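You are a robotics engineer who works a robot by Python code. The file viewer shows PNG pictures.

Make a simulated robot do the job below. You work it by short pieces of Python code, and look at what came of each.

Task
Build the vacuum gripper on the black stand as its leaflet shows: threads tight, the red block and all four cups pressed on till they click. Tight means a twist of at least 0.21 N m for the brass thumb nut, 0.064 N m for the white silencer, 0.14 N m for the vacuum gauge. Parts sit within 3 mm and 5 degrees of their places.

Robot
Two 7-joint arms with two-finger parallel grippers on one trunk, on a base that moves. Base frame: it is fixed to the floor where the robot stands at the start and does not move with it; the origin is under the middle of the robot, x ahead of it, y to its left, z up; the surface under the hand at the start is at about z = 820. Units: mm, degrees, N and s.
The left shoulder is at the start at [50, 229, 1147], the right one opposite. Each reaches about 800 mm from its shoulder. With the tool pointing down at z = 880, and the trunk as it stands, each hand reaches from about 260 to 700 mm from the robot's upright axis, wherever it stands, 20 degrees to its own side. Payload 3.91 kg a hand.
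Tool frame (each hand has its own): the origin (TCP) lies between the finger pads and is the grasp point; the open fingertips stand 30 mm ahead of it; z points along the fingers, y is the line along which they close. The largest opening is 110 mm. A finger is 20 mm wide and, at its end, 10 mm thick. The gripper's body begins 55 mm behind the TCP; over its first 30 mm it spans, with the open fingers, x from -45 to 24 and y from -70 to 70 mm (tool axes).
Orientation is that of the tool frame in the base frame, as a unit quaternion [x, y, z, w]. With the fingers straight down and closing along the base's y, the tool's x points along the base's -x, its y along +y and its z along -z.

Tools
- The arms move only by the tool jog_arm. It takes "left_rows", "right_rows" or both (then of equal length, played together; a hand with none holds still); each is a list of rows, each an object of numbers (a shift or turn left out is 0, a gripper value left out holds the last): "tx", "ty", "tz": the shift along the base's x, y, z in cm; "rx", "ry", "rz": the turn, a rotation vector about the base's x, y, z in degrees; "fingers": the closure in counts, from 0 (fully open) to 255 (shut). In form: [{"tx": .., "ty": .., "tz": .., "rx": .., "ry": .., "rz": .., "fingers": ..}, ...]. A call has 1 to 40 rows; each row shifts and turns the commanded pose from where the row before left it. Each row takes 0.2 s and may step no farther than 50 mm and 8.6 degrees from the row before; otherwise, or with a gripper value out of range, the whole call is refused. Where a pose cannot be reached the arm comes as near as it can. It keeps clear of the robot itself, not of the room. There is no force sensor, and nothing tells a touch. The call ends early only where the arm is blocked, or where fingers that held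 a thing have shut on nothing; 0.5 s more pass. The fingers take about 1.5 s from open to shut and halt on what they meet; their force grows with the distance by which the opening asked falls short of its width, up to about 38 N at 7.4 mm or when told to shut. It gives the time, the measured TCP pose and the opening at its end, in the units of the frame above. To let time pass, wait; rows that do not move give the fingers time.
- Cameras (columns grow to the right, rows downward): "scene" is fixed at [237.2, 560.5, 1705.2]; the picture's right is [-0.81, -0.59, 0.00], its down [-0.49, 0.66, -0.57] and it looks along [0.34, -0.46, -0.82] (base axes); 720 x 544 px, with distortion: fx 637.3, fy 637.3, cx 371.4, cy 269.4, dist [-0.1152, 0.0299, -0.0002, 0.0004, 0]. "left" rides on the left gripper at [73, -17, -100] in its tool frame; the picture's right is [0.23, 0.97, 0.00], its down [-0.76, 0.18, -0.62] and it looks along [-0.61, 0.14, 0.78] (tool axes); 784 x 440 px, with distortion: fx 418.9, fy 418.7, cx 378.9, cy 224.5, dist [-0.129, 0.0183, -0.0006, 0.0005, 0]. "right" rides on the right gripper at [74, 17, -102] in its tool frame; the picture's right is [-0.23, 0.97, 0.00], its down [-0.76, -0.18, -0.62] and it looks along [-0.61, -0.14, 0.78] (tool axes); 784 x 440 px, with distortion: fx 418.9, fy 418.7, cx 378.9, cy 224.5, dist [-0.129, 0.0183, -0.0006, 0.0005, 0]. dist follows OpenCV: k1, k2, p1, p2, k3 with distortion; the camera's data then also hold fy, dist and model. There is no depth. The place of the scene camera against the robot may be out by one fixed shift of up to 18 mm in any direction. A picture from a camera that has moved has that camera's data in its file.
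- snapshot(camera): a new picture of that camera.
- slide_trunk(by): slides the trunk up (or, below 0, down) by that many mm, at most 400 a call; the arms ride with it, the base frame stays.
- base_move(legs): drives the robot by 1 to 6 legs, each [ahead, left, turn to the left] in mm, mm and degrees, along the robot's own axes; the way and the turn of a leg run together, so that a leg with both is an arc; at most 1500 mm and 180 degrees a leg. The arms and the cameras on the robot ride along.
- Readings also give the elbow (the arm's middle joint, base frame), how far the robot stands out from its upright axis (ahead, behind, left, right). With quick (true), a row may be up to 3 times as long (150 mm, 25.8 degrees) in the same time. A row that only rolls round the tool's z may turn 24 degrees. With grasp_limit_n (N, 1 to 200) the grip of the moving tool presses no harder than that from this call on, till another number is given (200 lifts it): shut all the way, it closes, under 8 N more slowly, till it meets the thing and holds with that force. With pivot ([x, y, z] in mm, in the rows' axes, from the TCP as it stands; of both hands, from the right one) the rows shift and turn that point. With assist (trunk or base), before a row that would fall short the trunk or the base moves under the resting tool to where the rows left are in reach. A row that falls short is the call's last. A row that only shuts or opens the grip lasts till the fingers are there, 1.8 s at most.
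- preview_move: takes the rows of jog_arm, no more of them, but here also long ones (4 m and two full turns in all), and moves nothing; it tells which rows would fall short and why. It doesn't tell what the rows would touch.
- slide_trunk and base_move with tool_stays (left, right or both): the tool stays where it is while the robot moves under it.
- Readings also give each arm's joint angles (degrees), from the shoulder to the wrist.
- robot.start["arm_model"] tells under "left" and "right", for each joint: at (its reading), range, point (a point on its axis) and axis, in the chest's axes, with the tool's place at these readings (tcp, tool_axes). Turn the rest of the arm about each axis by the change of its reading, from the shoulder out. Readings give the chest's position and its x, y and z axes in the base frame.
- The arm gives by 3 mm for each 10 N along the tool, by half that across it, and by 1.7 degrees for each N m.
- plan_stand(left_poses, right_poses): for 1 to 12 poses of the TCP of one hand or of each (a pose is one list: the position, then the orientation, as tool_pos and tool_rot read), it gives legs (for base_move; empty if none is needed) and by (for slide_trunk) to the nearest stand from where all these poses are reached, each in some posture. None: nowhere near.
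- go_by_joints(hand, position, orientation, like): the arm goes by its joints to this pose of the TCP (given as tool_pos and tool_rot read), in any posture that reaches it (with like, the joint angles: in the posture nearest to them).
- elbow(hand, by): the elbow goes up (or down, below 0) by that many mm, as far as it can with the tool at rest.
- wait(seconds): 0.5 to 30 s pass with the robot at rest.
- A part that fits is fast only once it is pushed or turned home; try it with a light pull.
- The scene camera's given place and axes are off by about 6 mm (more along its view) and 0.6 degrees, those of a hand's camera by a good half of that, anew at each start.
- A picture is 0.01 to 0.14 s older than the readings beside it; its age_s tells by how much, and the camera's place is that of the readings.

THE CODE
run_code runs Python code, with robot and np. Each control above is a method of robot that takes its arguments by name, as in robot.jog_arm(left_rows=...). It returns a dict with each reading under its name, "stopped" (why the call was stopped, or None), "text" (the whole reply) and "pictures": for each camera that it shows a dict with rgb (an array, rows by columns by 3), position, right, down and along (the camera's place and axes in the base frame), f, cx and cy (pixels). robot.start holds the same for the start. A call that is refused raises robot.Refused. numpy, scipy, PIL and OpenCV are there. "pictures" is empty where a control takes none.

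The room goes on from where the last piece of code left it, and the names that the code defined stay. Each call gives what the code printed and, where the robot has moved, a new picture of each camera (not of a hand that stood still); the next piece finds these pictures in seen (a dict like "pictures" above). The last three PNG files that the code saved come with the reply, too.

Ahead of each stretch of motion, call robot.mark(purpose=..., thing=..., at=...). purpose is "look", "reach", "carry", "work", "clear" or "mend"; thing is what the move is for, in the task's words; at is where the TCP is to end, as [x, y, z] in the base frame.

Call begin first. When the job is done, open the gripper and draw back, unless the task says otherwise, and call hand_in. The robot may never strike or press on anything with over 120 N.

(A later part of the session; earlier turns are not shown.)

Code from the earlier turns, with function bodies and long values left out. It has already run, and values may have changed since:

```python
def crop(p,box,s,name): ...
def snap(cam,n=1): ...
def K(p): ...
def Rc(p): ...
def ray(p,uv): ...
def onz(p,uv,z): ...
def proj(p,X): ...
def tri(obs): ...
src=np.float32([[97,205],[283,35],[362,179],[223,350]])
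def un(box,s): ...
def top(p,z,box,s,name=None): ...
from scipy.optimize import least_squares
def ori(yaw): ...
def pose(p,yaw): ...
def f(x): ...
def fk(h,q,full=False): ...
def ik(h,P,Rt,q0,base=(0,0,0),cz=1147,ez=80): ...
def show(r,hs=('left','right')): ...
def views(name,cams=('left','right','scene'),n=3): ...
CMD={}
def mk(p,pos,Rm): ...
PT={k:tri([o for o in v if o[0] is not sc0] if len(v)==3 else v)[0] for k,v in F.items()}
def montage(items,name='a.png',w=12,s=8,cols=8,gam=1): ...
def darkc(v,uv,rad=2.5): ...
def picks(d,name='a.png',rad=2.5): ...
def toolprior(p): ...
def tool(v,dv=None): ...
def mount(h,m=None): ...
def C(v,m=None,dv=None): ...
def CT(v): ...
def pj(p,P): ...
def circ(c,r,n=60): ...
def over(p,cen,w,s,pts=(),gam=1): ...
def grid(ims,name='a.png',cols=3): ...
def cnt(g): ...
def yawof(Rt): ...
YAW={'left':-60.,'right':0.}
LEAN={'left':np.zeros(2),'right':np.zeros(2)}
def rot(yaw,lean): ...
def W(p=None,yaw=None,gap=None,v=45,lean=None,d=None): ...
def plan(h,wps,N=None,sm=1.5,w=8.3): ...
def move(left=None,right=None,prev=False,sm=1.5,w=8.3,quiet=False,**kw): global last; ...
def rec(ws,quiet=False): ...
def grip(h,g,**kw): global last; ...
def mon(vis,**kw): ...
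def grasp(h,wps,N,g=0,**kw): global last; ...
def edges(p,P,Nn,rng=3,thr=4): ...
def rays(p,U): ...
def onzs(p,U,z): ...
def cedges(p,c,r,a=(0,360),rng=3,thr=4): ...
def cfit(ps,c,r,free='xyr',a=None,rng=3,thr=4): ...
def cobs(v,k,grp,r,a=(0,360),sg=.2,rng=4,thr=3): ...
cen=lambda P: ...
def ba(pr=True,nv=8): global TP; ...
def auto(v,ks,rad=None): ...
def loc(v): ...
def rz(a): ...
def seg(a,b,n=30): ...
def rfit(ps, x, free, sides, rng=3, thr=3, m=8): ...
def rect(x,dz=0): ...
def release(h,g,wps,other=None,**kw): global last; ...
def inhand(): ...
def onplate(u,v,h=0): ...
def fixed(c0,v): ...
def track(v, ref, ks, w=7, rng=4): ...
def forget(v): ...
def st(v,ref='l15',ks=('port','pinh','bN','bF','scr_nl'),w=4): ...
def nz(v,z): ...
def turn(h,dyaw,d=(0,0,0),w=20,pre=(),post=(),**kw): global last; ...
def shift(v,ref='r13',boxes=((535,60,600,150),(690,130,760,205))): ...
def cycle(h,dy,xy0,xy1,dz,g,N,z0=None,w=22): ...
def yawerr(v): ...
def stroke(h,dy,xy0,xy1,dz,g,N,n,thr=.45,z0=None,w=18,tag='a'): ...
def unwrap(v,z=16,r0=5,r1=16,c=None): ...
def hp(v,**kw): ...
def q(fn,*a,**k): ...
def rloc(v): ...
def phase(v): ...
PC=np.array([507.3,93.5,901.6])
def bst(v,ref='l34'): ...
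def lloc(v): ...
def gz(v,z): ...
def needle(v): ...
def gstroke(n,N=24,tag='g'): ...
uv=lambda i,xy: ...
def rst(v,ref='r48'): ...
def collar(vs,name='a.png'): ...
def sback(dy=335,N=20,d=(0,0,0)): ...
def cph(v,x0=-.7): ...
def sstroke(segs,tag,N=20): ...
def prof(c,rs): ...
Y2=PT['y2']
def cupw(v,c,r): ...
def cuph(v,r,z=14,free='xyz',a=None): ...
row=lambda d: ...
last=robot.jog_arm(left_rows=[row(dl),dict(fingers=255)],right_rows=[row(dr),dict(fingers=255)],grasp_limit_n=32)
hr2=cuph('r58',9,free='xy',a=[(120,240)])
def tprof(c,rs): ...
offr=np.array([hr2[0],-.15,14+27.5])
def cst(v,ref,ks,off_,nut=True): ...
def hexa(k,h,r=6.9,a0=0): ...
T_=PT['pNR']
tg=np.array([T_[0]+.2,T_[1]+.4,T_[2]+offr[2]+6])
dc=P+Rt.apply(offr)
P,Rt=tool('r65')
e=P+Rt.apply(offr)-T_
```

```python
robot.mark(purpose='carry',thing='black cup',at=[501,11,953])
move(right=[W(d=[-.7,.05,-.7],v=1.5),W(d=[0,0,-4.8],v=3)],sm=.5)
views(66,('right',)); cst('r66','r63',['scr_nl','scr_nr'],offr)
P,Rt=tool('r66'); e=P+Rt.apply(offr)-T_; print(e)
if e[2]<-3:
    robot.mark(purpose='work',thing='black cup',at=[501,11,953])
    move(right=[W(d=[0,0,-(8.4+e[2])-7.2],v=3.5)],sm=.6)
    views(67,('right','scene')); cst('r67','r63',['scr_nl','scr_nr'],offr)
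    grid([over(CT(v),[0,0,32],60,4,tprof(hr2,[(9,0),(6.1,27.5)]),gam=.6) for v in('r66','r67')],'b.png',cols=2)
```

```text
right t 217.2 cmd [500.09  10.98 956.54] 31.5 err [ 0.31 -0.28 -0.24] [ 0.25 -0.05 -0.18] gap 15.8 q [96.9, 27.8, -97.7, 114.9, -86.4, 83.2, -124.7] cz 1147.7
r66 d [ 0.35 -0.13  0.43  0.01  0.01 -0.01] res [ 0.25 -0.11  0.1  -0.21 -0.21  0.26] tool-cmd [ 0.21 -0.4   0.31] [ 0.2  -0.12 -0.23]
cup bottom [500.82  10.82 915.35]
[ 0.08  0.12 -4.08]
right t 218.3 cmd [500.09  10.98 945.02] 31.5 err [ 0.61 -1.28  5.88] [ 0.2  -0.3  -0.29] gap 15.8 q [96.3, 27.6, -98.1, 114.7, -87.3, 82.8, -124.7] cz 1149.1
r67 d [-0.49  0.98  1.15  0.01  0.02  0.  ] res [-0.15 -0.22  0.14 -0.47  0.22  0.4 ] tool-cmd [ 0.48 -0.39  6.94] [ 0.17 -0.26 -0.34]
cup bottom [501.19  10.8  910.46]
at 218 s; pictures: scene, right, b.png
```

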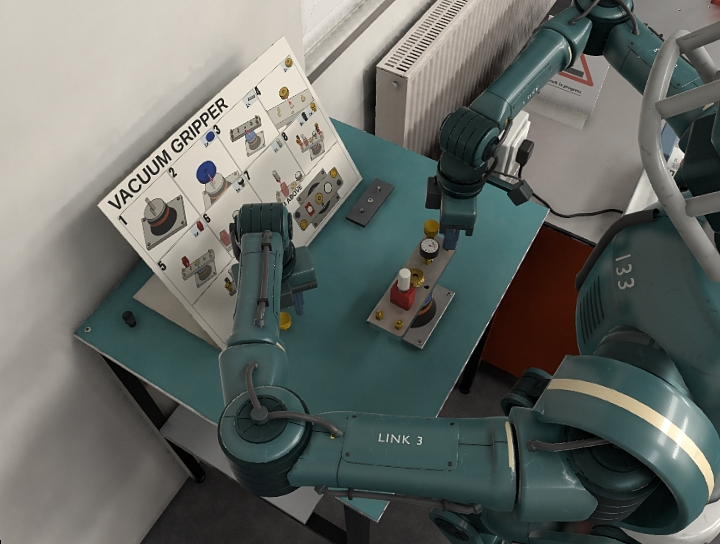

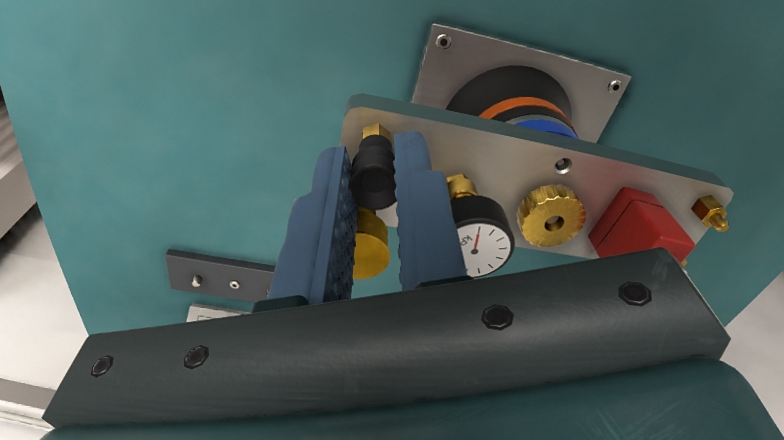

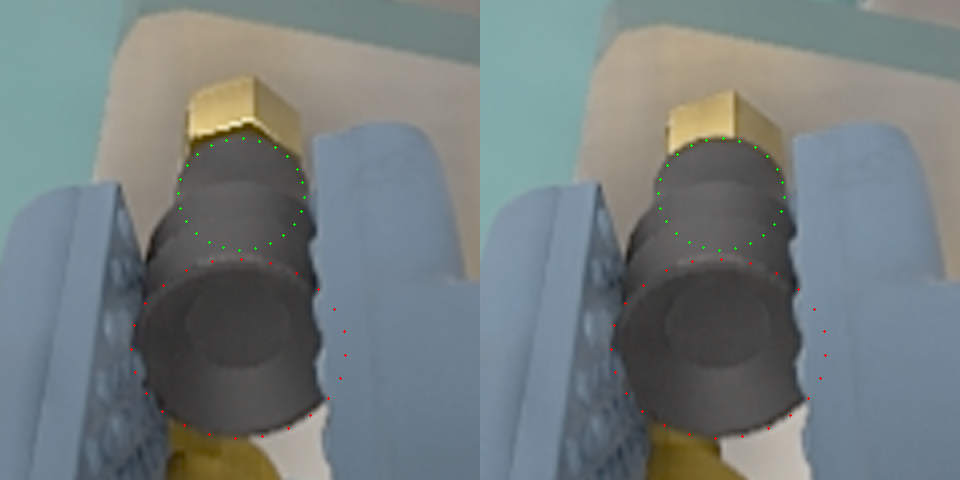

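```python
move(right=[W(d=[0,0,8.7],v=6)],sm=.6)
views(68,('right','left')); cst('r68','r63',['scr_nl','scr_nr'],offr)
grid([over(CT(v),[0,0,32],60,4,tprof(hr2,[(9,0),(6.1,27.5)]),gam=.6) for v in('r67','r68')],'b.png',cols=2)
xl=cupw('l68',Y2,12.06)
# far cup and room for the base
K2,res=tri([(C('s0'),(127.7,315)),(C('l2'),(763,158))]); print(K2,res)
grid([over(C(v),K2-[0,0,13],25,10,prof(K2,[(9,K2[2]),(6,819.2)]),gam=.5) for v in('s0','l2')],'a.png',2)
print(last['text'])
```

```text
right t 219.1 cmd [500.09  10.98 953.72] 31.5 err [ 0.71 -1.28 -2.82] [-0.11 -0.03 -0.29] gap 15.8 q [96.4, 27.6, -98.0, 114.6, -86.9, 83.1, -124.7] cz 1148.1
r68 d [ 0.34  0.68  1.1   0.02  0.01 -0.01] res [ 0.01 -0.11  0.24 -0.23 -0.    0.37] tool-cmd [ 0.59 -0.37 -1.64] [-0.04  0.02 -0.33]
cup bottom [501.1   10.68 910.58]
circle [651.07 243.02 846.69  12.02] n [89] med 0.04
l68 cup-tool [ -0.11   1.54 -40.18] tilt [-0.22  0.2 ]
[849.2  388.07 850.64] [array([0.1, 0.4]), array([0. , 0.7])]
t: 219.1
left_tool_pos: [650.7, 241.6, 885.8]
left_tool_rot: [0.954, -0.3, -0.001, 0.002]
left_finger_gap: 40.3
left_joint angles: [85.1, 34.4, -95.6, 84.0, 87.1, -81.2, -165.0]
left_elbow: [445.4, 457.7, 1121.4]
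right_tool_pos: [500.8, 9.7, 950.9]
right_tool_rot: [-0.269, 0.963, -0.001, 0.0]
right_finger_gap: 15.8
right_joint angles: [96.4, 27.6, -98.0, 114.6, -86.9, 83.1, -124.7]
right_elbow: [462.4, -285.8, 1174.5]
right joints allow a turn about the tool's z of: [300.0, -40.0]
trunk travel left (down, up): [-367.0, 136.0]
robot x, y, heading: [131.5, 73.2, 0.1]
stands out: [617.0, 295.0, 453.0, 414.0]
chest position: [130.2, 70.0, 1148.1]
chest axes: [[1.0, 0.0001, -0.0003], [-0.0001, 1.0, 0.0], [0.0003, 0.0, 1.0]]
at 219 s; pictures: scene, b.png, a.png
```

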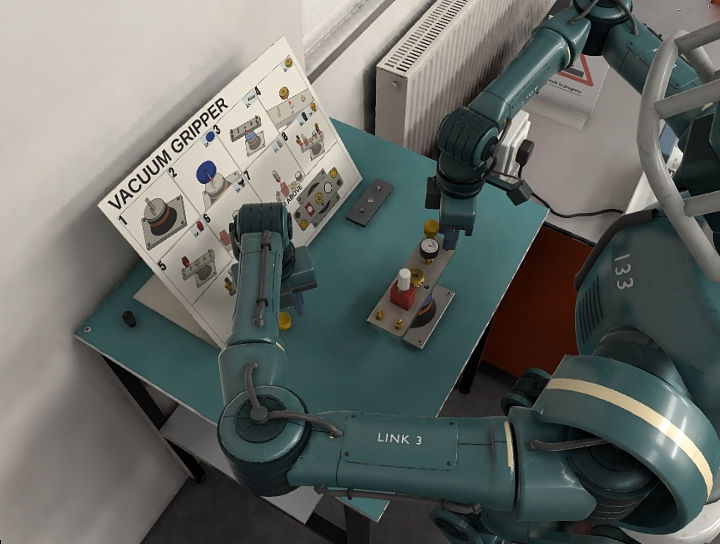

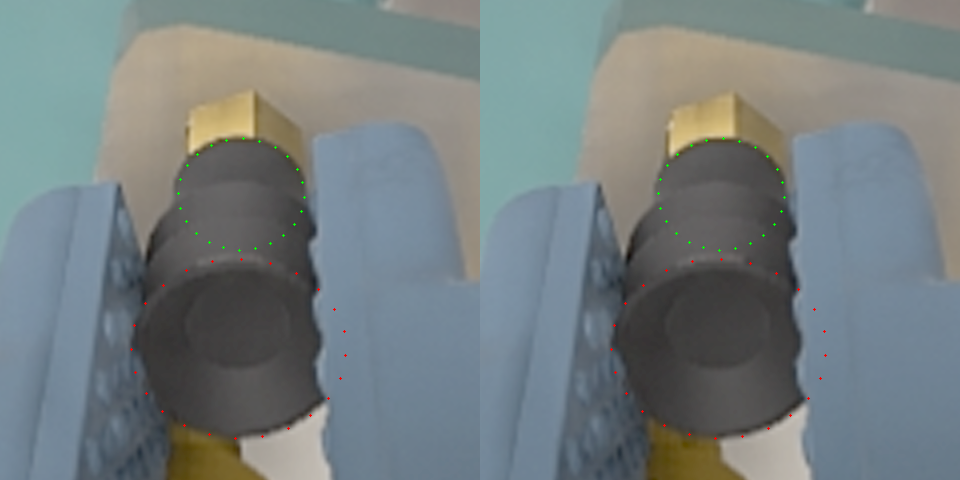

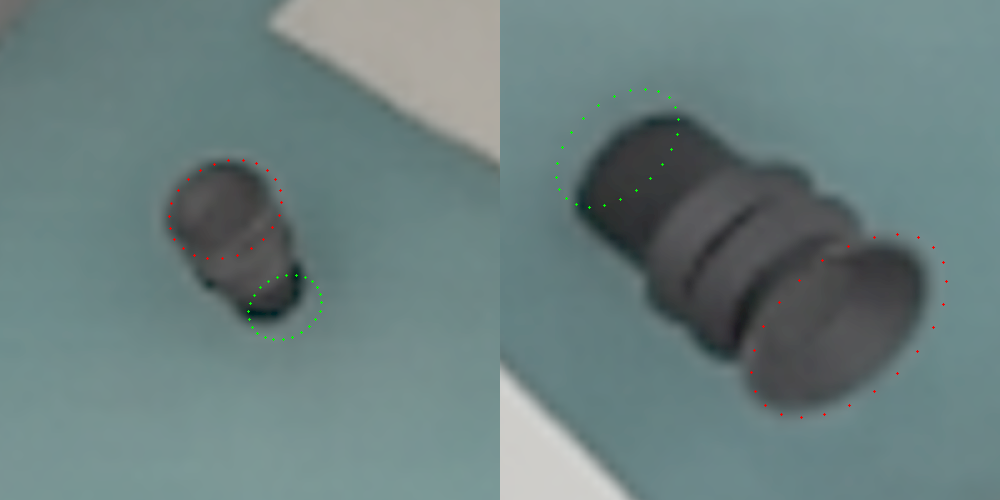

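```python
robot.mark(purpose='clear',thing='black cup',at=[465,-110,1060])
release('right',25,[W(d=[0,0,34],v=22),W([465,-110,1060],yaw=35,gap=60)],other=[W(d=[0,1.5,-26],v=12,gap=34)])
views(69,('left','scene'))
hl=cuph('l69',12.05)
robot.mark(purpose='reach',thing='yellow cup',at=[651,243,861])
dl=ori(YAW['left']).apply([hl[0],hl[1]-.08,0])
grasp('left',[W(d=dl)] if np.linalg.norm(dl)>.4 else None,32,sm=.5)
views(70,('left',))
hl2=cuph('l70',12.05,z=hl[2],free='xy',a=[(110,250)])
grid([over(CT(v),[0,0,25],48,4,tprof(x,[(x[3],0),(6.1,27.5)]),gam=g) for v,x,g in(('l69',hl,.8),('l70',hl2,.8))],cols=2)
```

```text
right t 221.4 cmd [ 465. -110. 1060.] 35.0 err [0.6 1.3 1.3] [ 0.51 -0.08 -0.09] gap 60.1 q [107.8, 52.7, -87.9, 127.2, -71.4, 95.9, -139.2] cz 1148.4
left t 221.4 cmd [650.99 244.58 860.  ] -215.0 err [-0.49  0.82 -0.1 ] [-0.18  0.08  0.09] gap 34.2 q [82.4, 34.1, -96.3, 82.6, 85.3, -78.6, -165.7] cz 1148.4
circle [ 0.09  1.22 14.49 12.05] n [87] med 0.04
left t 222.6 cmd [650.42 243.59 860.  ] -215.0 err [-0.72  0.11  0.1 ] [-0.11 -0.07  0.09] gap 22.2 q [82.4, 34.0, -96.3, 82.7, 85.2, -78.7, -165.5] cz 1148.4
circle [-0.57 -0.06 14.49 12.05] n [34] med 0.04
at 223 s; pictures: scene, right, left, a.png
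```

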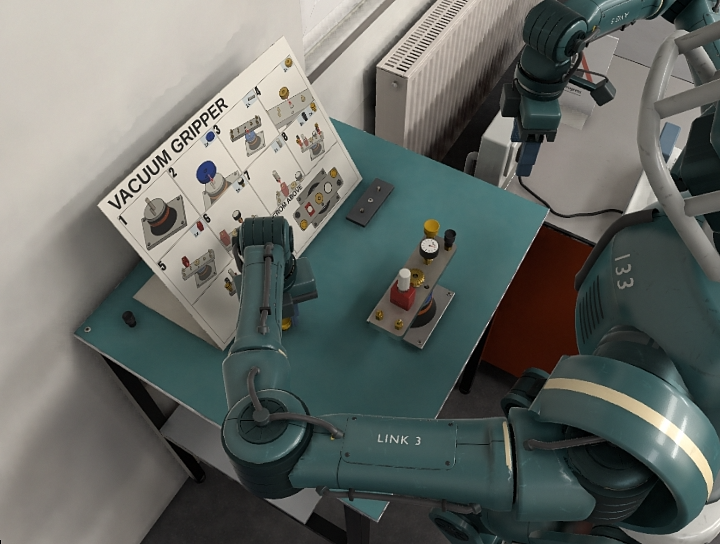

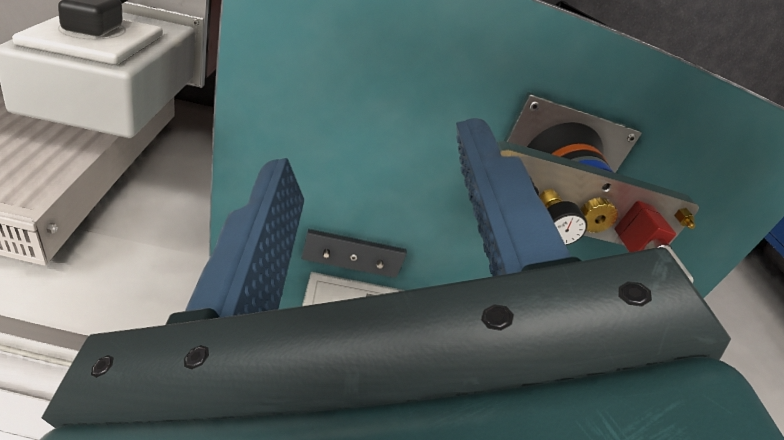

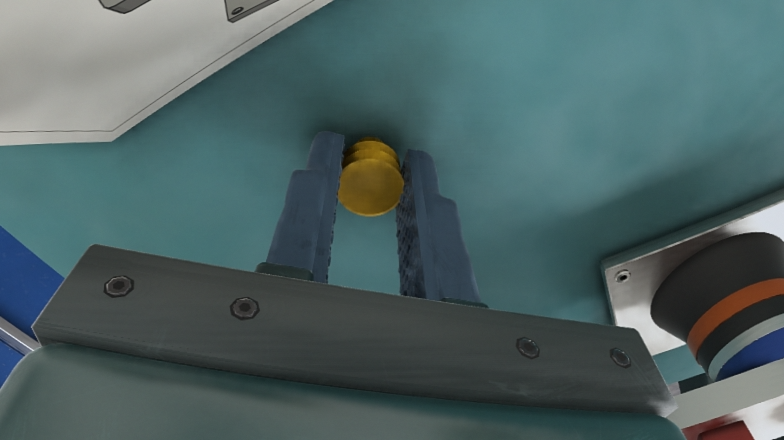

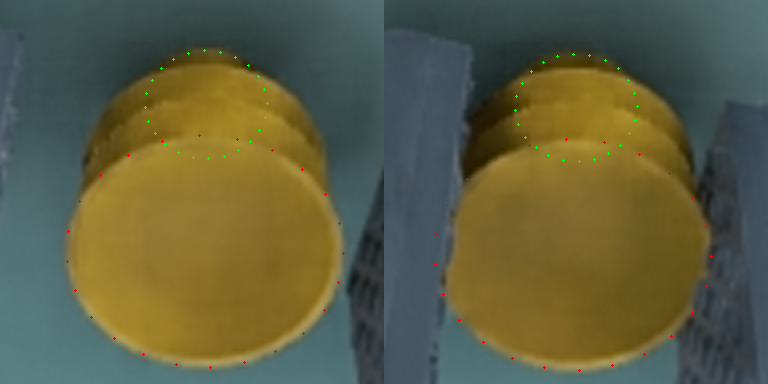

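```python
offl=np.array([hl2[0],hl2[1],hl2[2]+27.5])
T_=PT['pNL']; tg=np.array([T_[0]+.4,T_[1]-.2,T_[2]+offl[2]+5])
robot.mark(purpose='carry',thing='yellow cup',at=[float(tg[0]),float(tg[1]),953])
move(left=[W(d=[0,0,25],v=16),W([590,228,985],yaw=-217),W([tg[0],tg[1]+3,987],yaw=-226),W(tg,v=11)])
views(71)
mon({'l71':'pFL nut2 scr_nl scr_fl scr_fr scr_nr'},w=25,s=5,cols=6)
grid([over(CT('l71'),[0,0,32],60,4,tprof(hl2,[(12,0),(6.1,27.5)]),gam=.8)],'b.png',cols=1)
```

```text
left t 225.1 cmd [482.46 173.41 966.43] -226.0 err [-0.56 -0.21 -0.03] [-0.23  0.25  0.21] gap 22.2 q [92.8, 37.5, -91.0, 122.6, 92.5, -89.1, -140.8] cz 1147.9
at 225 s; pictures: scene, left, a.png, b.png
```

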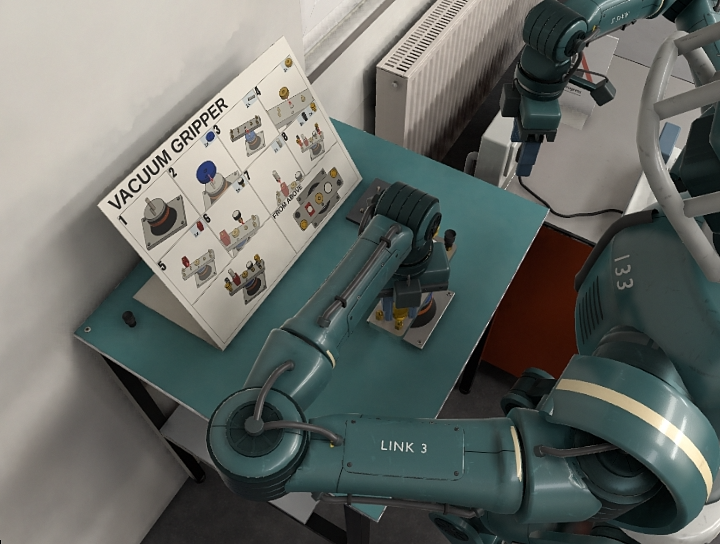

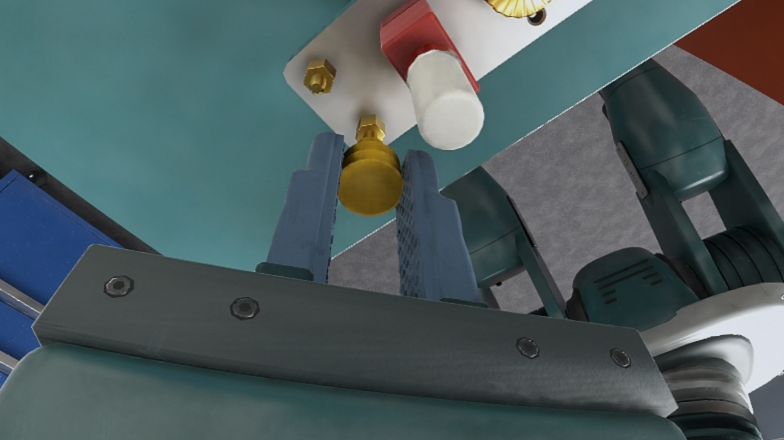

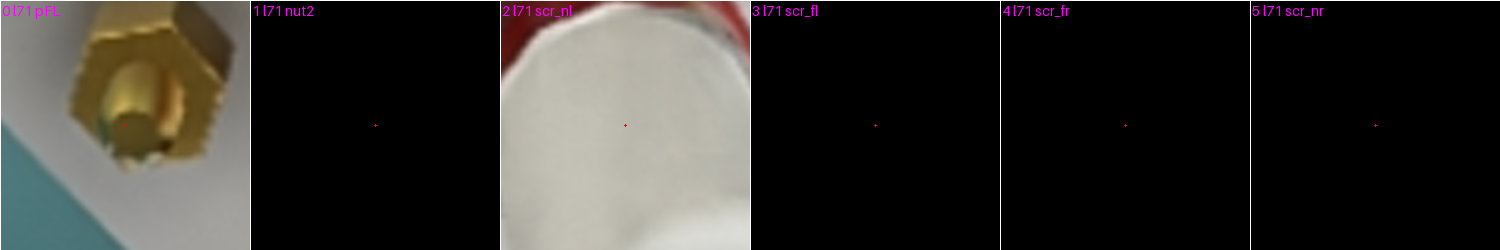

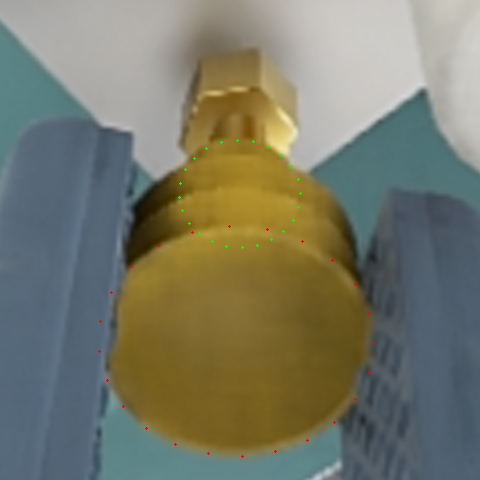

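```python
picks({0:(133,134,.3)}); q(loc,'l71')
PT['pinh2']=q(cfit,[C('r63')],onplate(-20,0,-1),3.0,'xyr',rng=2)[:3]; print(PT['pinh2'],onplate(-20,0,-1))
i=cobs('l71','pinh2',None,3.0,rng=2,sg=.5); loc('l71')
x=rfit([C('l71')],[*PC,-83.5,96,28],[0,1,2,3],[[1,2,3]],rng=2); print(PC)
P,Rt=tool('l71'); dc=P+Rt.apply(offl); e=dc-T_; print(dc,e)
grid([i,over(C('l71'),T_-[0,0,8],32,6,[hexa('pNL',0,6.6),hexa('pNL',10,6.6)],gam=.8)],cols=2)
move(left=[W(d=[-e[0]*.8,-e[1]*.8,-(e[2]-1.5)],v=3)],sm=.5)
views(72,('left',)); cst('l72','l71',['pFL','pinh2'],offl,nut=False)
P,Rt=tool('l72'); e=P+Rt.apply(offl)-T_; print(e)
```

```text
[487.24  91.32 900.6 ] [487.43  91.62 900.6 ]
circle [486.77  91.22 900.6    3.48] n [72] med 0.13
l71 d [ 0.87  0.14 -0.34  0.01 -0.01  0.03] res [ 0.19  0.45 -0.57 -1.35] tool-cmd [ 0.73 -0.54  0.47] [-0.29  0.22  0.23]
rect [507.54  93.87 901.63 -83.35  96.    28.  ] [10, 18, 24] 0.05
[507.31  93.89 901.6 ]
[482.6  173.11 924.9 ] [ 0.54 -0.5   5.47]
left t 225.8 cmd [482.03 173.81 962.46] -226.0 err [ 1.17 -1.21  0.44] [-0.23  0.25  0.21] gap 22.2 q [92.2, 37.5, -91.4, 122.6, 91.7, -88.7, -140.8] cz 1147.9
l72 d [ 0.01 -0.05 -0.99  0.02 -0.01  0.04] res [ 0.82  0.64 -0.82 -0.89] tool-cmd [ 1.54 -0.86  0.01] [-0.26  0.17  0.24]
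cup bottom [483.02 173.21 920.48]
[ 0.96 -0.4   1.04]
at 226 s; pictures: scene, left, a.png
```

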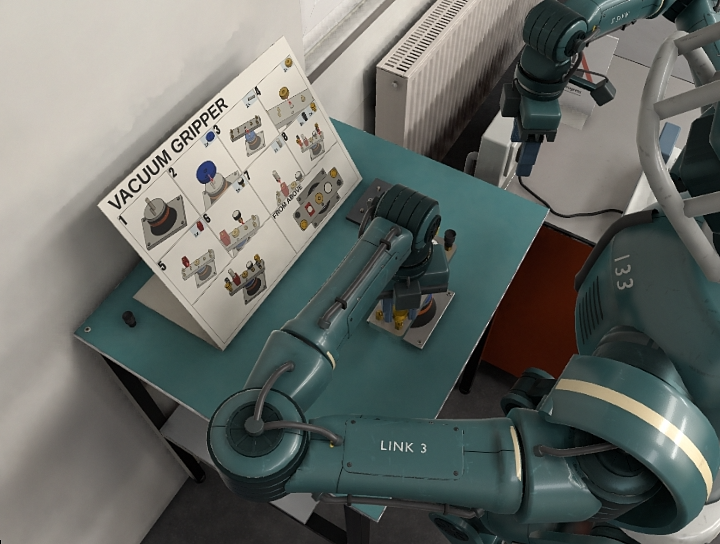

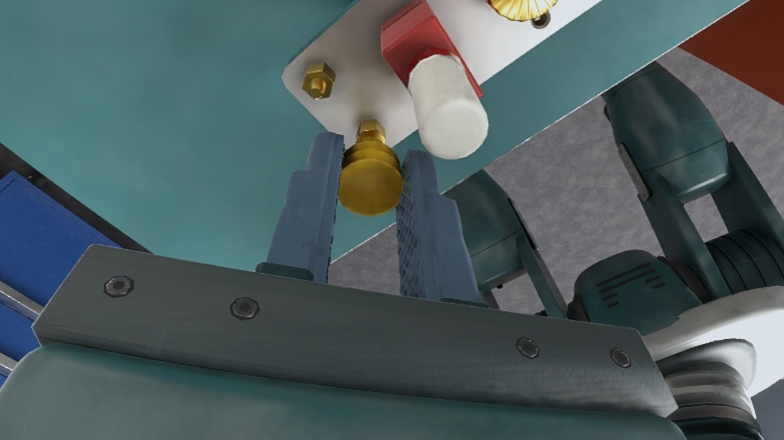

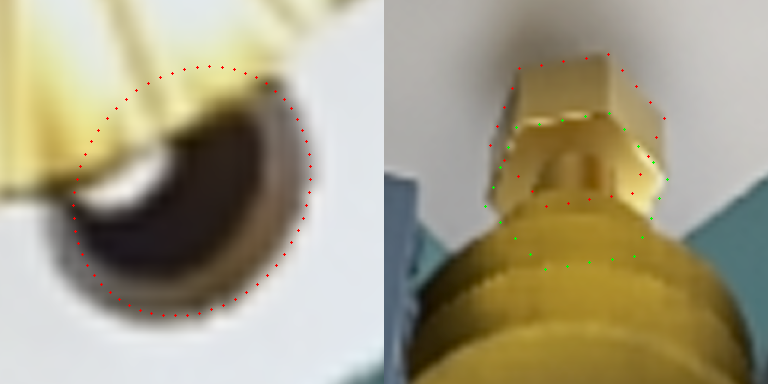

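```python
move(left=[W(d=[-.8,.4,-.3],v=1.2),W(d=[0,0,-4.8],v=3)],sm=.5)
views(73,('left',)); cst('l73','l71',['pFL','pinh2'],offl,nut=False); x=rfit([C('l73')],[*PC,-83.5,96,28],[0,1,2,3],[[1,2,3]],rng=2)
P,Rt=tool('l73'); e=P+Rt.apply(offl)-T_; print(e)
if e[2]<-2.8:
    robot.mark(purpose='work',thing='yellow cup',at=[482,174,953])
    move(left=[W(d=[0,0,-(8.4+e[2])-7.3],v=3.5)],sm=.6)
    views(74,('left','right')); cst('l74','l71',['pFL','pinh2'],offl,nut=False); x=rfit([C('l74')],[*PC,-83.5,96,28],[0,1,2,3],[[1,2,3]],rng=2)
    grid([over(CT(v),[0,0,32],60,4,tprof(hl2,[(12,0),(6.1,27.5)]),gam=.8) for v in('l73','l74')]+[over(C('r74'),T_,30,8)],'b.png',cols=3)
```

```text
left t 226.7 cmd [481.23 174.21 957.36] -226.0 err [0.47 0.09 0.34] [-0.23  0.25  0.21] gap 22.2 q [91.7, 37.8, -91.7, 122.9, 91.0, -88.3, -140.8] cz 1147.9
l73 d [-0.01  0.02 -0.74  0.01 -0.    0.01] res [ 0.49  0.16 -0.52 -0.29] tool-cmd [ 1.21 -0.22 -0.11] [-0.35  0.19  0.22]
cup bottom [481.88 174.18 915.26]
rect [507.37  94.09 901.04 -83.47  96.    28.  ] [10, 16, 27] 0.04
[-0.18  0.57 -4.18]
left t 227.8 cmd [481.23 174.21 945.84] -226.0 err [0.67 0.09 6.26] [-0.47 -0.03  0.1 ] gap 22.2 q [90.9, 37.8, -92.1, 122.8, 89.9, -87.8, -140.8] cz 1146.9
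l74 d [-0.35 -0.17 -0.13  0.01 -0.01  0.06] res [ 0.62  1.35 -0.46 -1.43] tool-cmd [ 1.31 -0.71  6.44] [-0.48  0.02  0.25]
cup bottom [482.1  173.6  910.28]
rect [507.77  93.87 901.49 -83.35  96.    28.  ] [11, 13, 25] 0.03
at 228 s; pictures: scene, left, b.png
```

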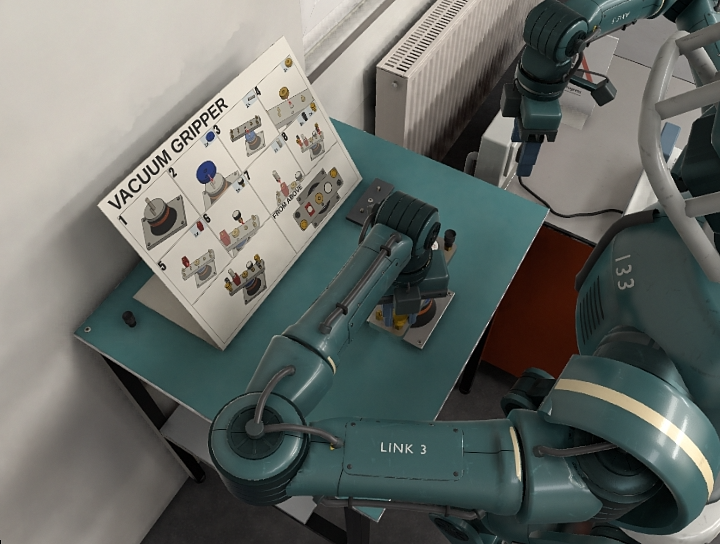

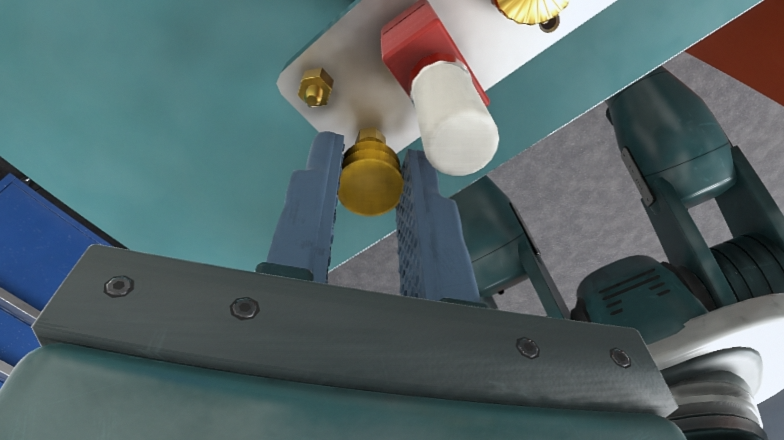

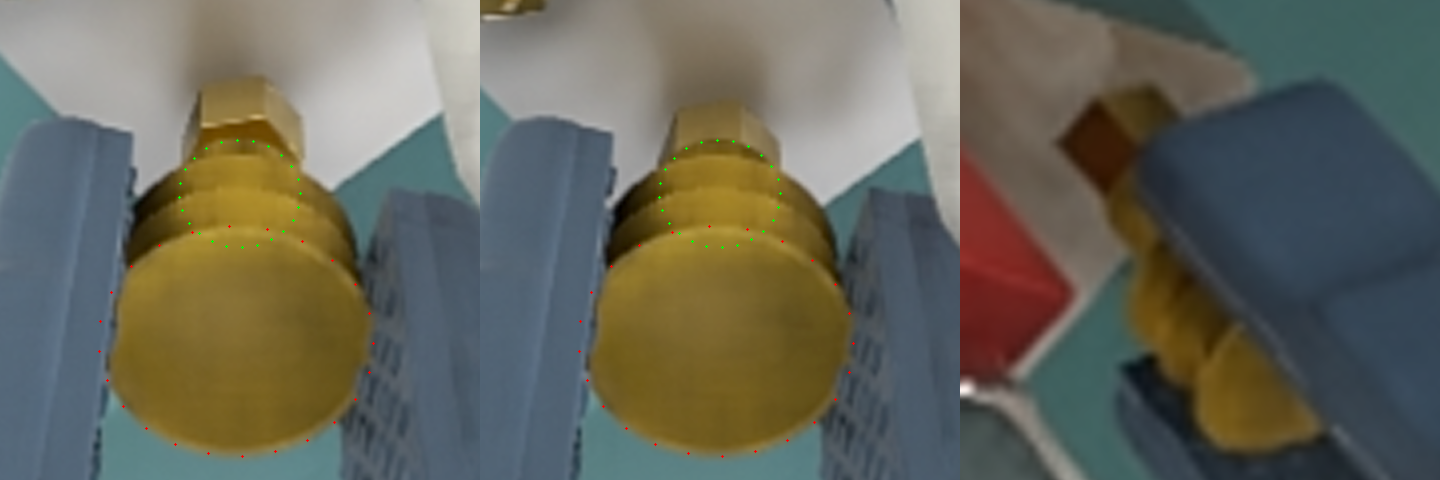

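```python
move(left=[W(d=[0,0,8.6],v=6)],sm=.6)
views(75); cst('l75','l71',['pFL','pinh2'],offl,nut=False); x=rfit([C('l75')],[*PC,-83.5,96,28],[0,1,2,3],[[1,2,3]],rng=2); cuph('l75',12.05,z=hl[2],free='xy',a=[(110,250)])
sc=C('s0')
def f(x):
    o=np.array([x[0],x[1],823]); u=np.array([np.sin(x[2]),-np.cos(x[2]),0]); v=np.array([np.cos(x[2])*np.sin(x[3]),np.sin(x[2])*np.sin(x[3]),np.cos(x[3])])
    P=np.array([o+v*x[5],o+v*x[5]+u*x[4],o+u*x[4],o]); f.P=P
    return (pj(sc,P)-src).ravel()
r=least_squares(f,[695,329,.1,.5,420,297]); f(r.x); LF=f.P; print(LF)
K2=(q(cfit,[C('l2')],onz(C('l2'),(762,158.5),846.5),9,'xy',a=[(-70,110)],rng=2)[:3]); print(K2,onz(sc,(127.5,315),846.5))
print('foot',onz(sc,(133,297),820),'wall',onz(sc,(75,334),820),[onz(sc,uv,0) for uv in((145,540),(190,483))])
print('knees',tri([(C('l38'),(369,240)),(C('l20'),(545,200)),(C('s38'),(462,490))]),tri([(C('l20'),(680,30)),(C('l59'),(510,205)),(C('s38'),(520,392))]))
def tilt(dirn,t): return [-t*np.sin(np.radians(dirn)),t*np.cos(np.radians(dirn))]
def tpose(p,dirn,t): return [float(v) for v in list(p)+list(rot(dirn-180,tilt(dirn,t)).as_quat())]
print(rot(-80,tilt(100,16)).as_matrix())
print(robot.plan_stand(left_poses=[tpose([852,393,860],100,16),tpose([850,400,900],100,16),tpose([519,178,952],6.5,16)])['text'])
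print(robot.plan_stand(left_poses=[tpose([852,393,860],115,20)])['text'])
for bb in((150,150,-25),(170,150,-25),(160,130,-30),(150,150,-35),(180,130,-20)):
    print(bb,[ik('left',P,rot(d_-180,tilt(d_,16)),[90,40,-96,90,90,-80,-60],bb,ez=10) for P,d_ in(([852,393,860],100),([519,178,952],6.5))])
```

```text
left t 228.6 cmd [481.23 174.21 954.44] -226.0 err [ 0.67  0.09 -2.34] [-0.57  0.02  0.1 ] gap 22.2 q [91.0, 37.8, -91.9, 123.0, 90.1, -88.0, -140.7] cz 1146.9
l75 d [-0.35 -0.05 -0.13  0.02 -0.01  0.06] res [ 0.6   1.36 -0.48 -1.41] tool-cmd [ 1.4  -0.67 -2.18] [-0.51  0.09  0.24]
cup bottom [482.14 173.61 910.26]
rect [507.55  94.03 901.09 -83.5   96.    28.  ] [11, 13, 24] 0.03
circle [-0.43 -0.02 14.49 12.05] n [35] med 0.05
[[ 847.79  348.41 1083.91]
 [ 888.02  -68.38 1083.91]
 [ 739.24  -82.75  823.  ]
 [ 699.    334.05  823.  ]]
[853.08 388.7  846.5 ] [852.95 387.02 846.5 ]
foot [890.32 352.43 820.  ] wall [914.3  458.41 820.  ] [array([898.98, 647.18,   0.  ]), array([910.39, 467.24,   0.  ])]
knees (array([255.51, 210.46, 661.78]), [array([ 11.1, -13.5]), array([-33.3,  24.5]), array([29.4, -5.6])]) (array([277.17, -32.72, 649.06]), [array([-29.7,   2.4]), array([-30.9,  -2.6]), array([ 27.3, -19.9])])
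[[-0.17  0.98  0.05]
 [ 0.95  0.17 -0.27]
 [-0.28 -0.   -0.96]]
legs: [[75.0, 0.0, 0.0], [0.0, 0.0, -15.0]]
by: -100.0
legs: [[75.0, 0.0, 0.0], [0.0, 0.0, -15.0]]
by: -100.0
(150, 150, -25) [(array([  97.,   55., -133.,   49.,  136.,  -61.,  -77.]), 0.0), (array([ 94.,  57., -97., 125., 105., -83., -82.]), 0.0)]
(170, 150, -25) [(array([  98.,   61., -128.,   59.,  127.,  -60.,  -71.]), 0.0), (array([ 94.,  57., -97., 129., 105., -82., -79.]), 0.0)]
(160, 130, -30) [(array([ 101.,   69., -131.,   58.,  128.,  -61.,  -75.]), 0.0), (array([ 96.,  69., -99., 133., 105., -83., -81.]), 0.0)]
(150, 150, -35) [(array([ 104.,   75., -134.,   60.,  126.,  -61.,  -73.]), 0.0), (array([  97.,   73., -101.,  133.,  105.,  -83.,  -80.]), 0.0)]
(180, 130, -20) [(array([  97.,   55., -128.,   55.,  131.,  -61.,  -74.]), 0.0), (array([ 94.,  54., -97., 128., 105., -83., -81.]), 0.0)]
at 229 s; pictures: scene
```

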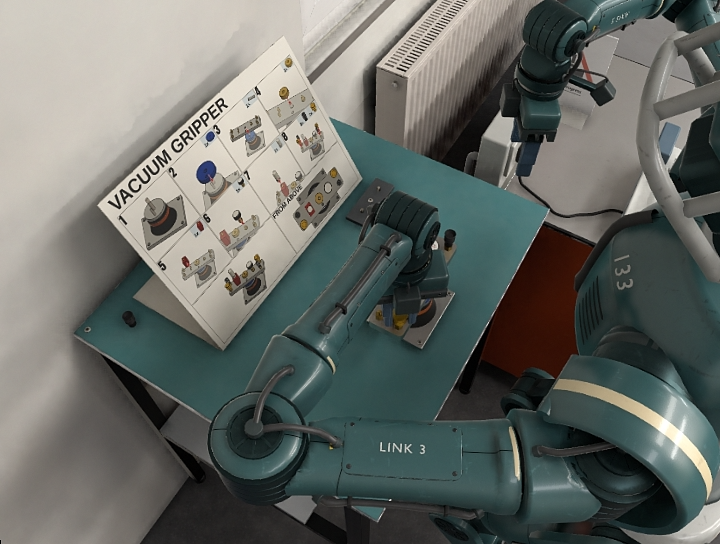

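```python
WP=[onz(C('l0'),uv,0) for uv in((495,170),(700,197))]+[onz(C('l1'),uv,0) for uv in((457,129),(700,161))]+[onz(C('l11'),uv,0) for uv in((507,132),(780,86))]
nw=rz(6.2).apply([1,0,0]); print([round(float(p@nw),1) for p in WP],np.array([899,647,0])@nw,np.array([914.3,458.4,0])@nw,onz(C('l20'),(20,310),819.3)@nw,onz(C('r50'),(130,328),819.3)@nw,K2@nw)
print(onz(CT('l0'),(93,245),-55),onz(CT('l0'),(636,329),-55))
WALL=955
def boxpts(x,y,z,n=7): return np.array([[a,b_,c] for a in np.linspace(*x,n) for b_ in np.linspace(*y,2*n) for c in np.linspace(*z,4)])
BODY=np.vstack([boxpts((-45,24),(-70,70),(-85,-55)),boxpts((-45,35),(-56,56),(-125,-85)),boxpts((55,105),(-45,5),(-135,-85),4),boxpts((-10,10),(-32,32),(-55,30),3)]+[circ([0,0,z],55,24) for z in range(-245,-124,15)])
def clear(P,Rt):
    X=P+Rt.apply(BODY); o=LF[3]; u=LF[2]-o; v=LF[0]-o
    a=np.clip((X-o)@u/(u@u),0,1); b_=np.clip((X-o)@v/(v@v),0,1)
    return np.linalg.norm(X-o-a[:,None]*u-b_[:,None]*v,axis=1).min(),(WALL-X@nw).min(),X[:,2].min()-819.3
for t in(16,20,24,28):
    print(t,[(d_,np.round(clear(K2-rot(d_-180,tilt(d_,t)).apply([0,0,14]),rot(d_-180,tilt(d_,t)))[:2]).tolist()) for d_ in(110,120,130,140,150)])
```

```text
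[968.5, 971.6, 972.0, 960.6, 965.1, 975.7] 963.6172997529084 958.4591310155288 744.1278320764926 811.0591160317528 890.0718834885499
[ 22.39 -54.75 -55.  ] [ 22.51  55.05 -55.  ]
16 [(110, [18.0, -9.0]), (120, [16.0, -9.0]), (130, [16.0, -7.0]), (140, [17.0, -2.0]), (150, [13.0, 4.0])]
20 [(110, [21.0, -8.0]), (120, [20.0, -7.0]), (130, [16.0, -4.0]), (140, [16.0, 1.0]), (150, [14.0, 9.0])]
24 [(110, [25.0, -6.0]), (120, [20.0, -4.0]), (130, [21.0, -0.0]), (140, [15.0, 5.0]), (150, [13.0, 13.0])]
28 [(110, [30.0, -5.0]), (120, [22.0, -2.0]), (130, [19.0, 3.0]), (140, [19.0, 9.0]), (150, [12.0, 18.0])]
at 229 s; pictures: none, as the robot has not moved
```

```python
WALL=962
BODY=np.vstack([boxpts((-45,24),(-57,57),(-85,-55)),boxpts((-45,35),(-56,56),(-125,-85)),boxpts((55,105),(-45,5),(-135,-85),4),boxpts((-10,10),(-32,32),(-55,30),3)]+[circ([0,0,z],55,24) for z in range(-245,-124,15)])
TD,TT=128,22; RG=rot(TD-180,tilt(TD,TT)); PG=K2-RG.apply([0,0,15]); print(PG,clear(PG,RG))
PA=PG+RG.apply([0,0,-32]); PB=PG+RG.apply([0,0,-70])+[-12,12,0]; print(PA,clear(PA,RG),PB,clear(PB,RG))
P1=np.array([600,390,1010.])
print([np.round(clear(P1+(PB-P1)*s,rot(-130+78*s,np.array(tilt(TD,TT))*s))).tolist() for s in np.linspace(0,1,8)])
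bb=(160,90,-15)
print([ik('left',P,rot(d_-180,tilt(d_,TT)),[90,40,-96,90,90,-80,-60],bb,ez=10) for P,d_ in((PG,TD),([519,178,952],6.5))])
robot.mark(purpose='reach',thing='black cup',at=[float(v) for v in PG])
release('left',31,[W(d=[0,0,34],v=22),W([495,225,1005],yaw=-212),W(P1,yaw=-130)])
last=robot.base_move(legs=[[28,24,-15]],tool_stays='both'); show(last)
views(76)
```

```text
[849.62 393.13 860.41] (np.float64(19.859550050083346), np.float64(15.315990336952382), np.float64(9.54617624733919))
[842.24 402.58 890.08] (np.float64(19.245940911750697), np.float64(21.632826030769365), np.float64(39.216059593476416)) [821.48 425.8  925.31] (np.float64(31.270082720601586), np.float64(39.767887716372684), np.float64(74.44904606701436))
[[142.0, 244.0, 161.0], [112.0, 228.0, 147.0], [83.0, 199.0, 133.0], [61.0, 171.0, 120.0], [49.0, 144.0, 107.0], [53.0, 109.0, 96.0], [47.0, 73.0, 85.0], [31.0, 40.0, 74.0]]
[(array([  96.,   50., -134.,   50.,  141.,  -50.,  -57.]), 0.0), (array([ 94.,  54., -98., 120., 111., -86., -95.]), 0.0)]
left t 232.6 cmd [ 600.  390. 1010.] -130.0 err [-0.3  1.9 -0.4] [ 0.1  -0.05  0.41] gap 31.1 q [98.6, 59.8, -92.0, 97.0, 94.9, -95.0, -92.3] cz 1147.3
t 235.5 stopped None base [161.7, 89.9, -14.3] chest [159.5, 89.9, 1147.7]
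left [599.5, 393.9, 1011.2] yaw -129.43 lean [0.36 0.04] gap 31.1 q [98.8, 87.9, -88.6, 118.0, 94.9, -98.7, -84.2]
right [466.0, -107.2, 1060.6] yaw 35.02 lean [-0.14  0.07] gap 60.1 q [107.6, 38.7, -88.3, 121.0, -71.4, 93.8, -146.5]
at 236 s; pictures: scene, left
```

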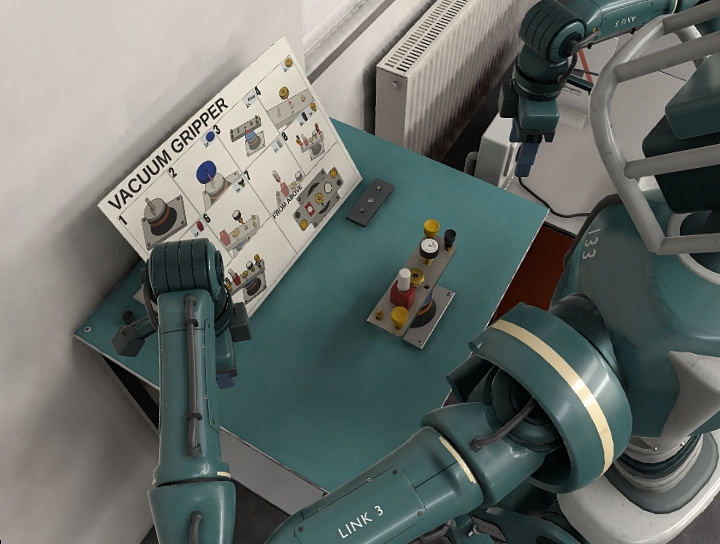

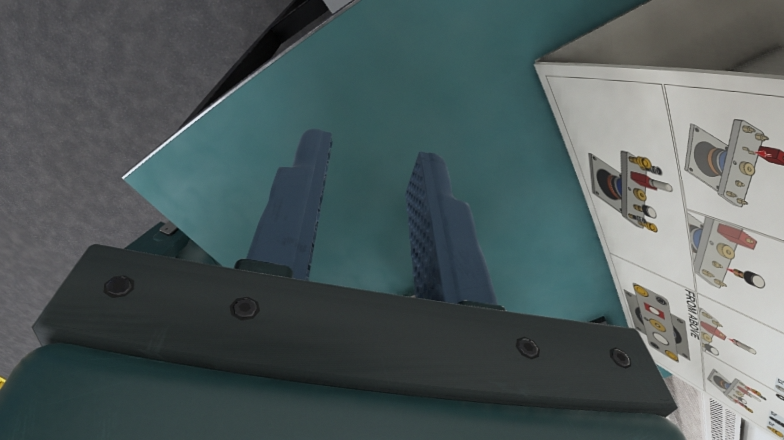

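```python
print(pj(C('l76'),PT['lfl']),onz(C('l76'),(535,64),PT['lfl'][2])-PT['lfl']); auto('r76',['scr_nr','scr_nl']); loc('r76'); forget('r76')
P,Rt=tool('l76'); YAW['left']=float(yawof(Rt)); LEAN['left']=np.degrees((Rt*ori(YAW['left']).inv()).as_rotvec())[:2]; CMD['left']=[P.copy(),rot(YAW['left'],LEAN['left'])]; print(CMD['left'][0],YAW['left'],LEAN['left'])
move(left=[W(PB,yaw=TD-180,lean=tilt(TD,TT),v=35)],sm=2.5)
views(77)
x=cfit([C('l77')],K2,9,'xy',a=[(-150,50)],rng=7)
grid([over(C('l77'),K2-[0,0,13],50,5,prof(x,[(9,x[2]),(6,819.2)]),gam=.5)],cols=1); print(last['left_elbow'])
```

```text
[531.9   63.71] [ 2.03 -1.14  0.  ]
r76 scr_nr [ 0.62 -0.37]
r76 scr_nl [ 0.53 -0.54]
r76 d [ 0.41 -0.24  0.06 -0.   -0.01 -0.02] res [-0.3  -0.28  0.07  0.47] tool-cmd [1.4  2.55 0.34] [ 0.05  0.2  -0.04]
[ 599.61  393.01 1011.36] -129.34847415367219 [ 0.08 -0.32]
left t 238.6 cmd [821.48 425.8  925.31] -52.0 err [-0.88  0.   -2.21] [ 0.29  0.04 -0.27] gap 31.1 q [85.6, 64.6, -92.6, 61.8, 106.6, -67.0, -44.3] cz 1148.0
circle [853.71 387.39 846.5    9.  ] n [50] med 0.09
[479.2, 525.0, 1135.8]
at 239 s; pictures: scene, left, a.png
```

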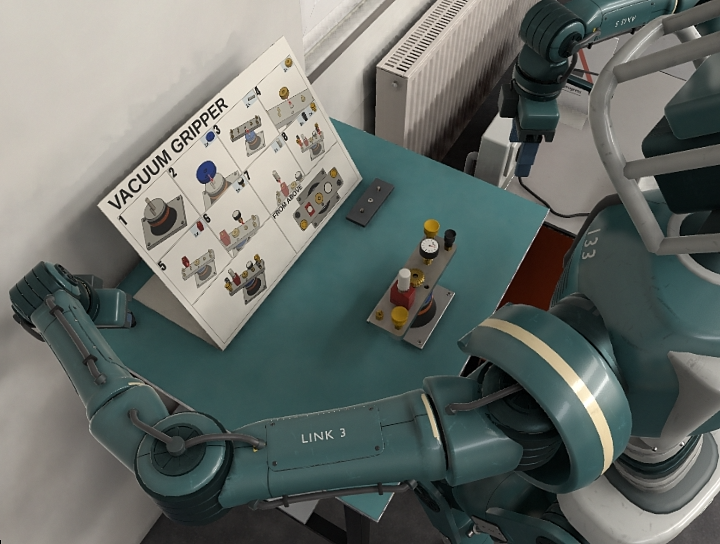

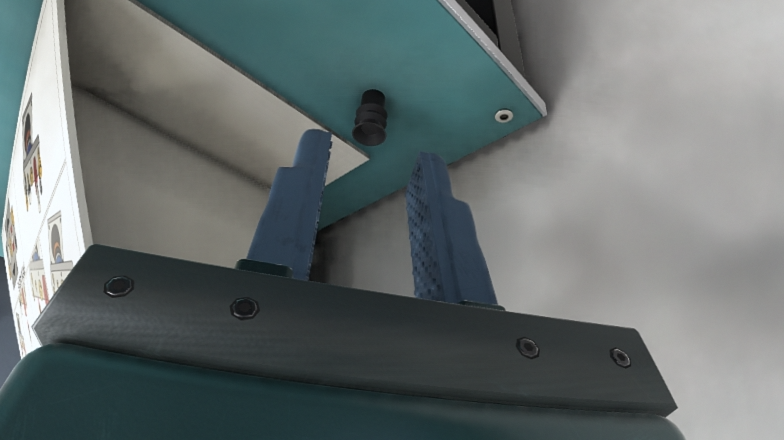

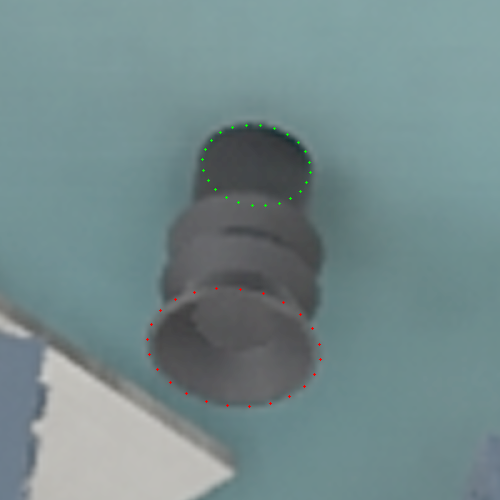

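```python
e=tool('l77')[0]-CMD['left'][0]; print(e); K2=np.array([853.5,387.7,846.5])
PG=K2-RG.apply([0,0,15])-e; PA=PG+RG.apply([0,0,-30])
move(left=[W(PA,v=20),W(PG,v=10)],sm=1.2)
views(78)
x=cfit([C('l78')],K2,9,'xyr',a=[(-170,70)],rng=7); P,Rt=tool('l78'); hk=Rt.inv().apply(x[:3]-P); print(hk,P-CMD['left'][0])
grid([over(C('l78'),K2-[0,0,13],60,5,prof(x,[(9,x[2]),(6,819.2)]),gam=.5)],cols=1)
```

```text
[-0.23 -0.7  -1.26]
left t 240.3 cmd [850.27 392.83 861.67] -52.0 err [-1.37  1.47 -1.17] [ 0.28  0.02 -0.32] gap 31.1 q [77.7, 54.2, -91.1, 49.7, 108.1, -61.3, -48.1] cz 1148.0
circle [852.6  388.11 846.5    8.94] n [59] med 0.04
[-0.9  -0.82 15.39] [-1.05  0.95 -1.21]
at 240 s; pictures: scene, left, a.png
```

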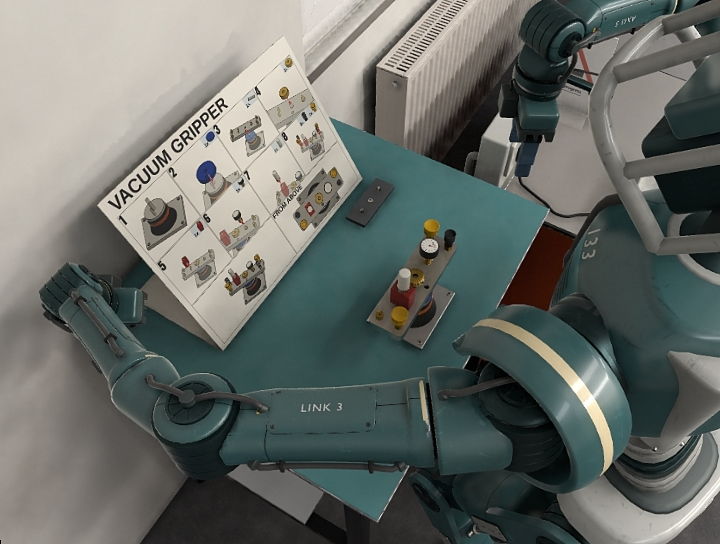

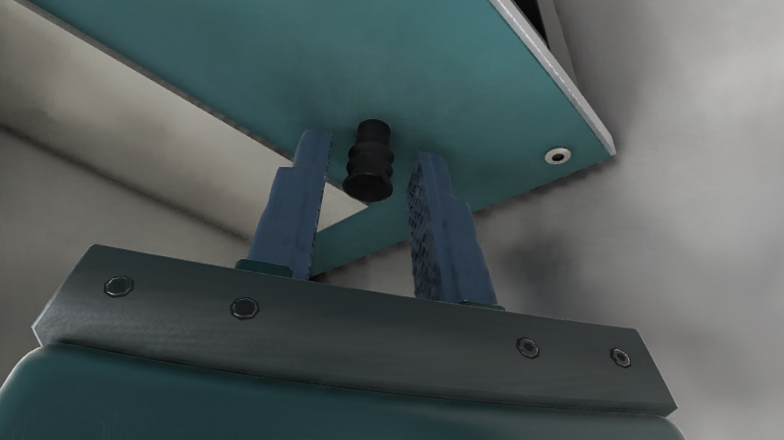

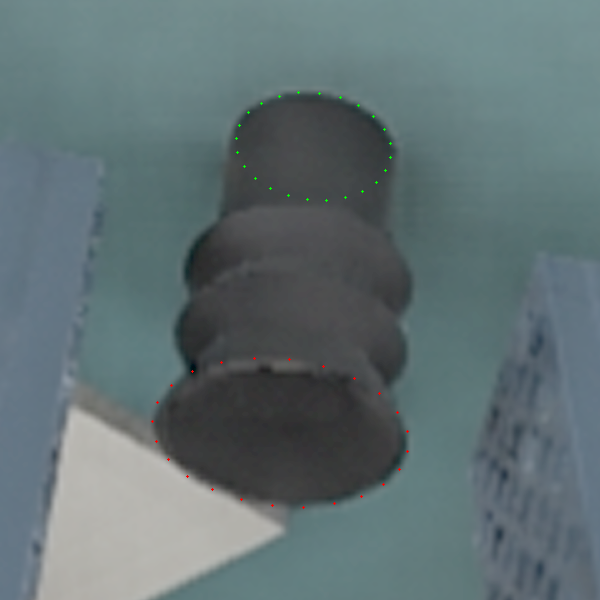

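```python
grasp('left',[W(d=RG.apply([0,-.75,0]))],32,sm=.5)
views(79,('left',))
p=C('l79'); x=cfit([p],K2,9,'xy',a=[(-110,10)],rng=6); xb_=cfit([p],[x[0],x[1],819.0],6.1,'xy',a=[(60,200)],rng=3)
P,Rt=tool('l79'); hk=Rt.inv().apply(x[:3]-P); hb=Rt.inv().apply(xb_[:3]-P); print(hk,hb); RGa=Rt
CUPT=[Rt.inv().apply(circ(x[:3],9,24)-P),Rt.inv().apply(circ(xb_[:3],6.1,24)-P)]
grid([over(CT('l79'),(hk+hb)/2,60,5,CUPT,gam=.5)],cols=1)
```

```text
left t 241.4 cmd [849.68 392.37 861.67] -52.0 err [-0.18  1.73 -2.07] [ 0.28  0.02 -0.32] gap 16.1 q [77.7, 54.3, -91.1, 50.1, 107.9, -61.1, -47.8] cz 1148.0
circle [853.47 388.46 846.5    9.  ] n [28] med 0.06
circle [853.83 388.35 819.     6.1 ] n [35] med 0.05
[-0.05 -0.01 15.24] [ 9.89  0.12 40.88]
at 241 s; pictures: scene, left, a.png
```

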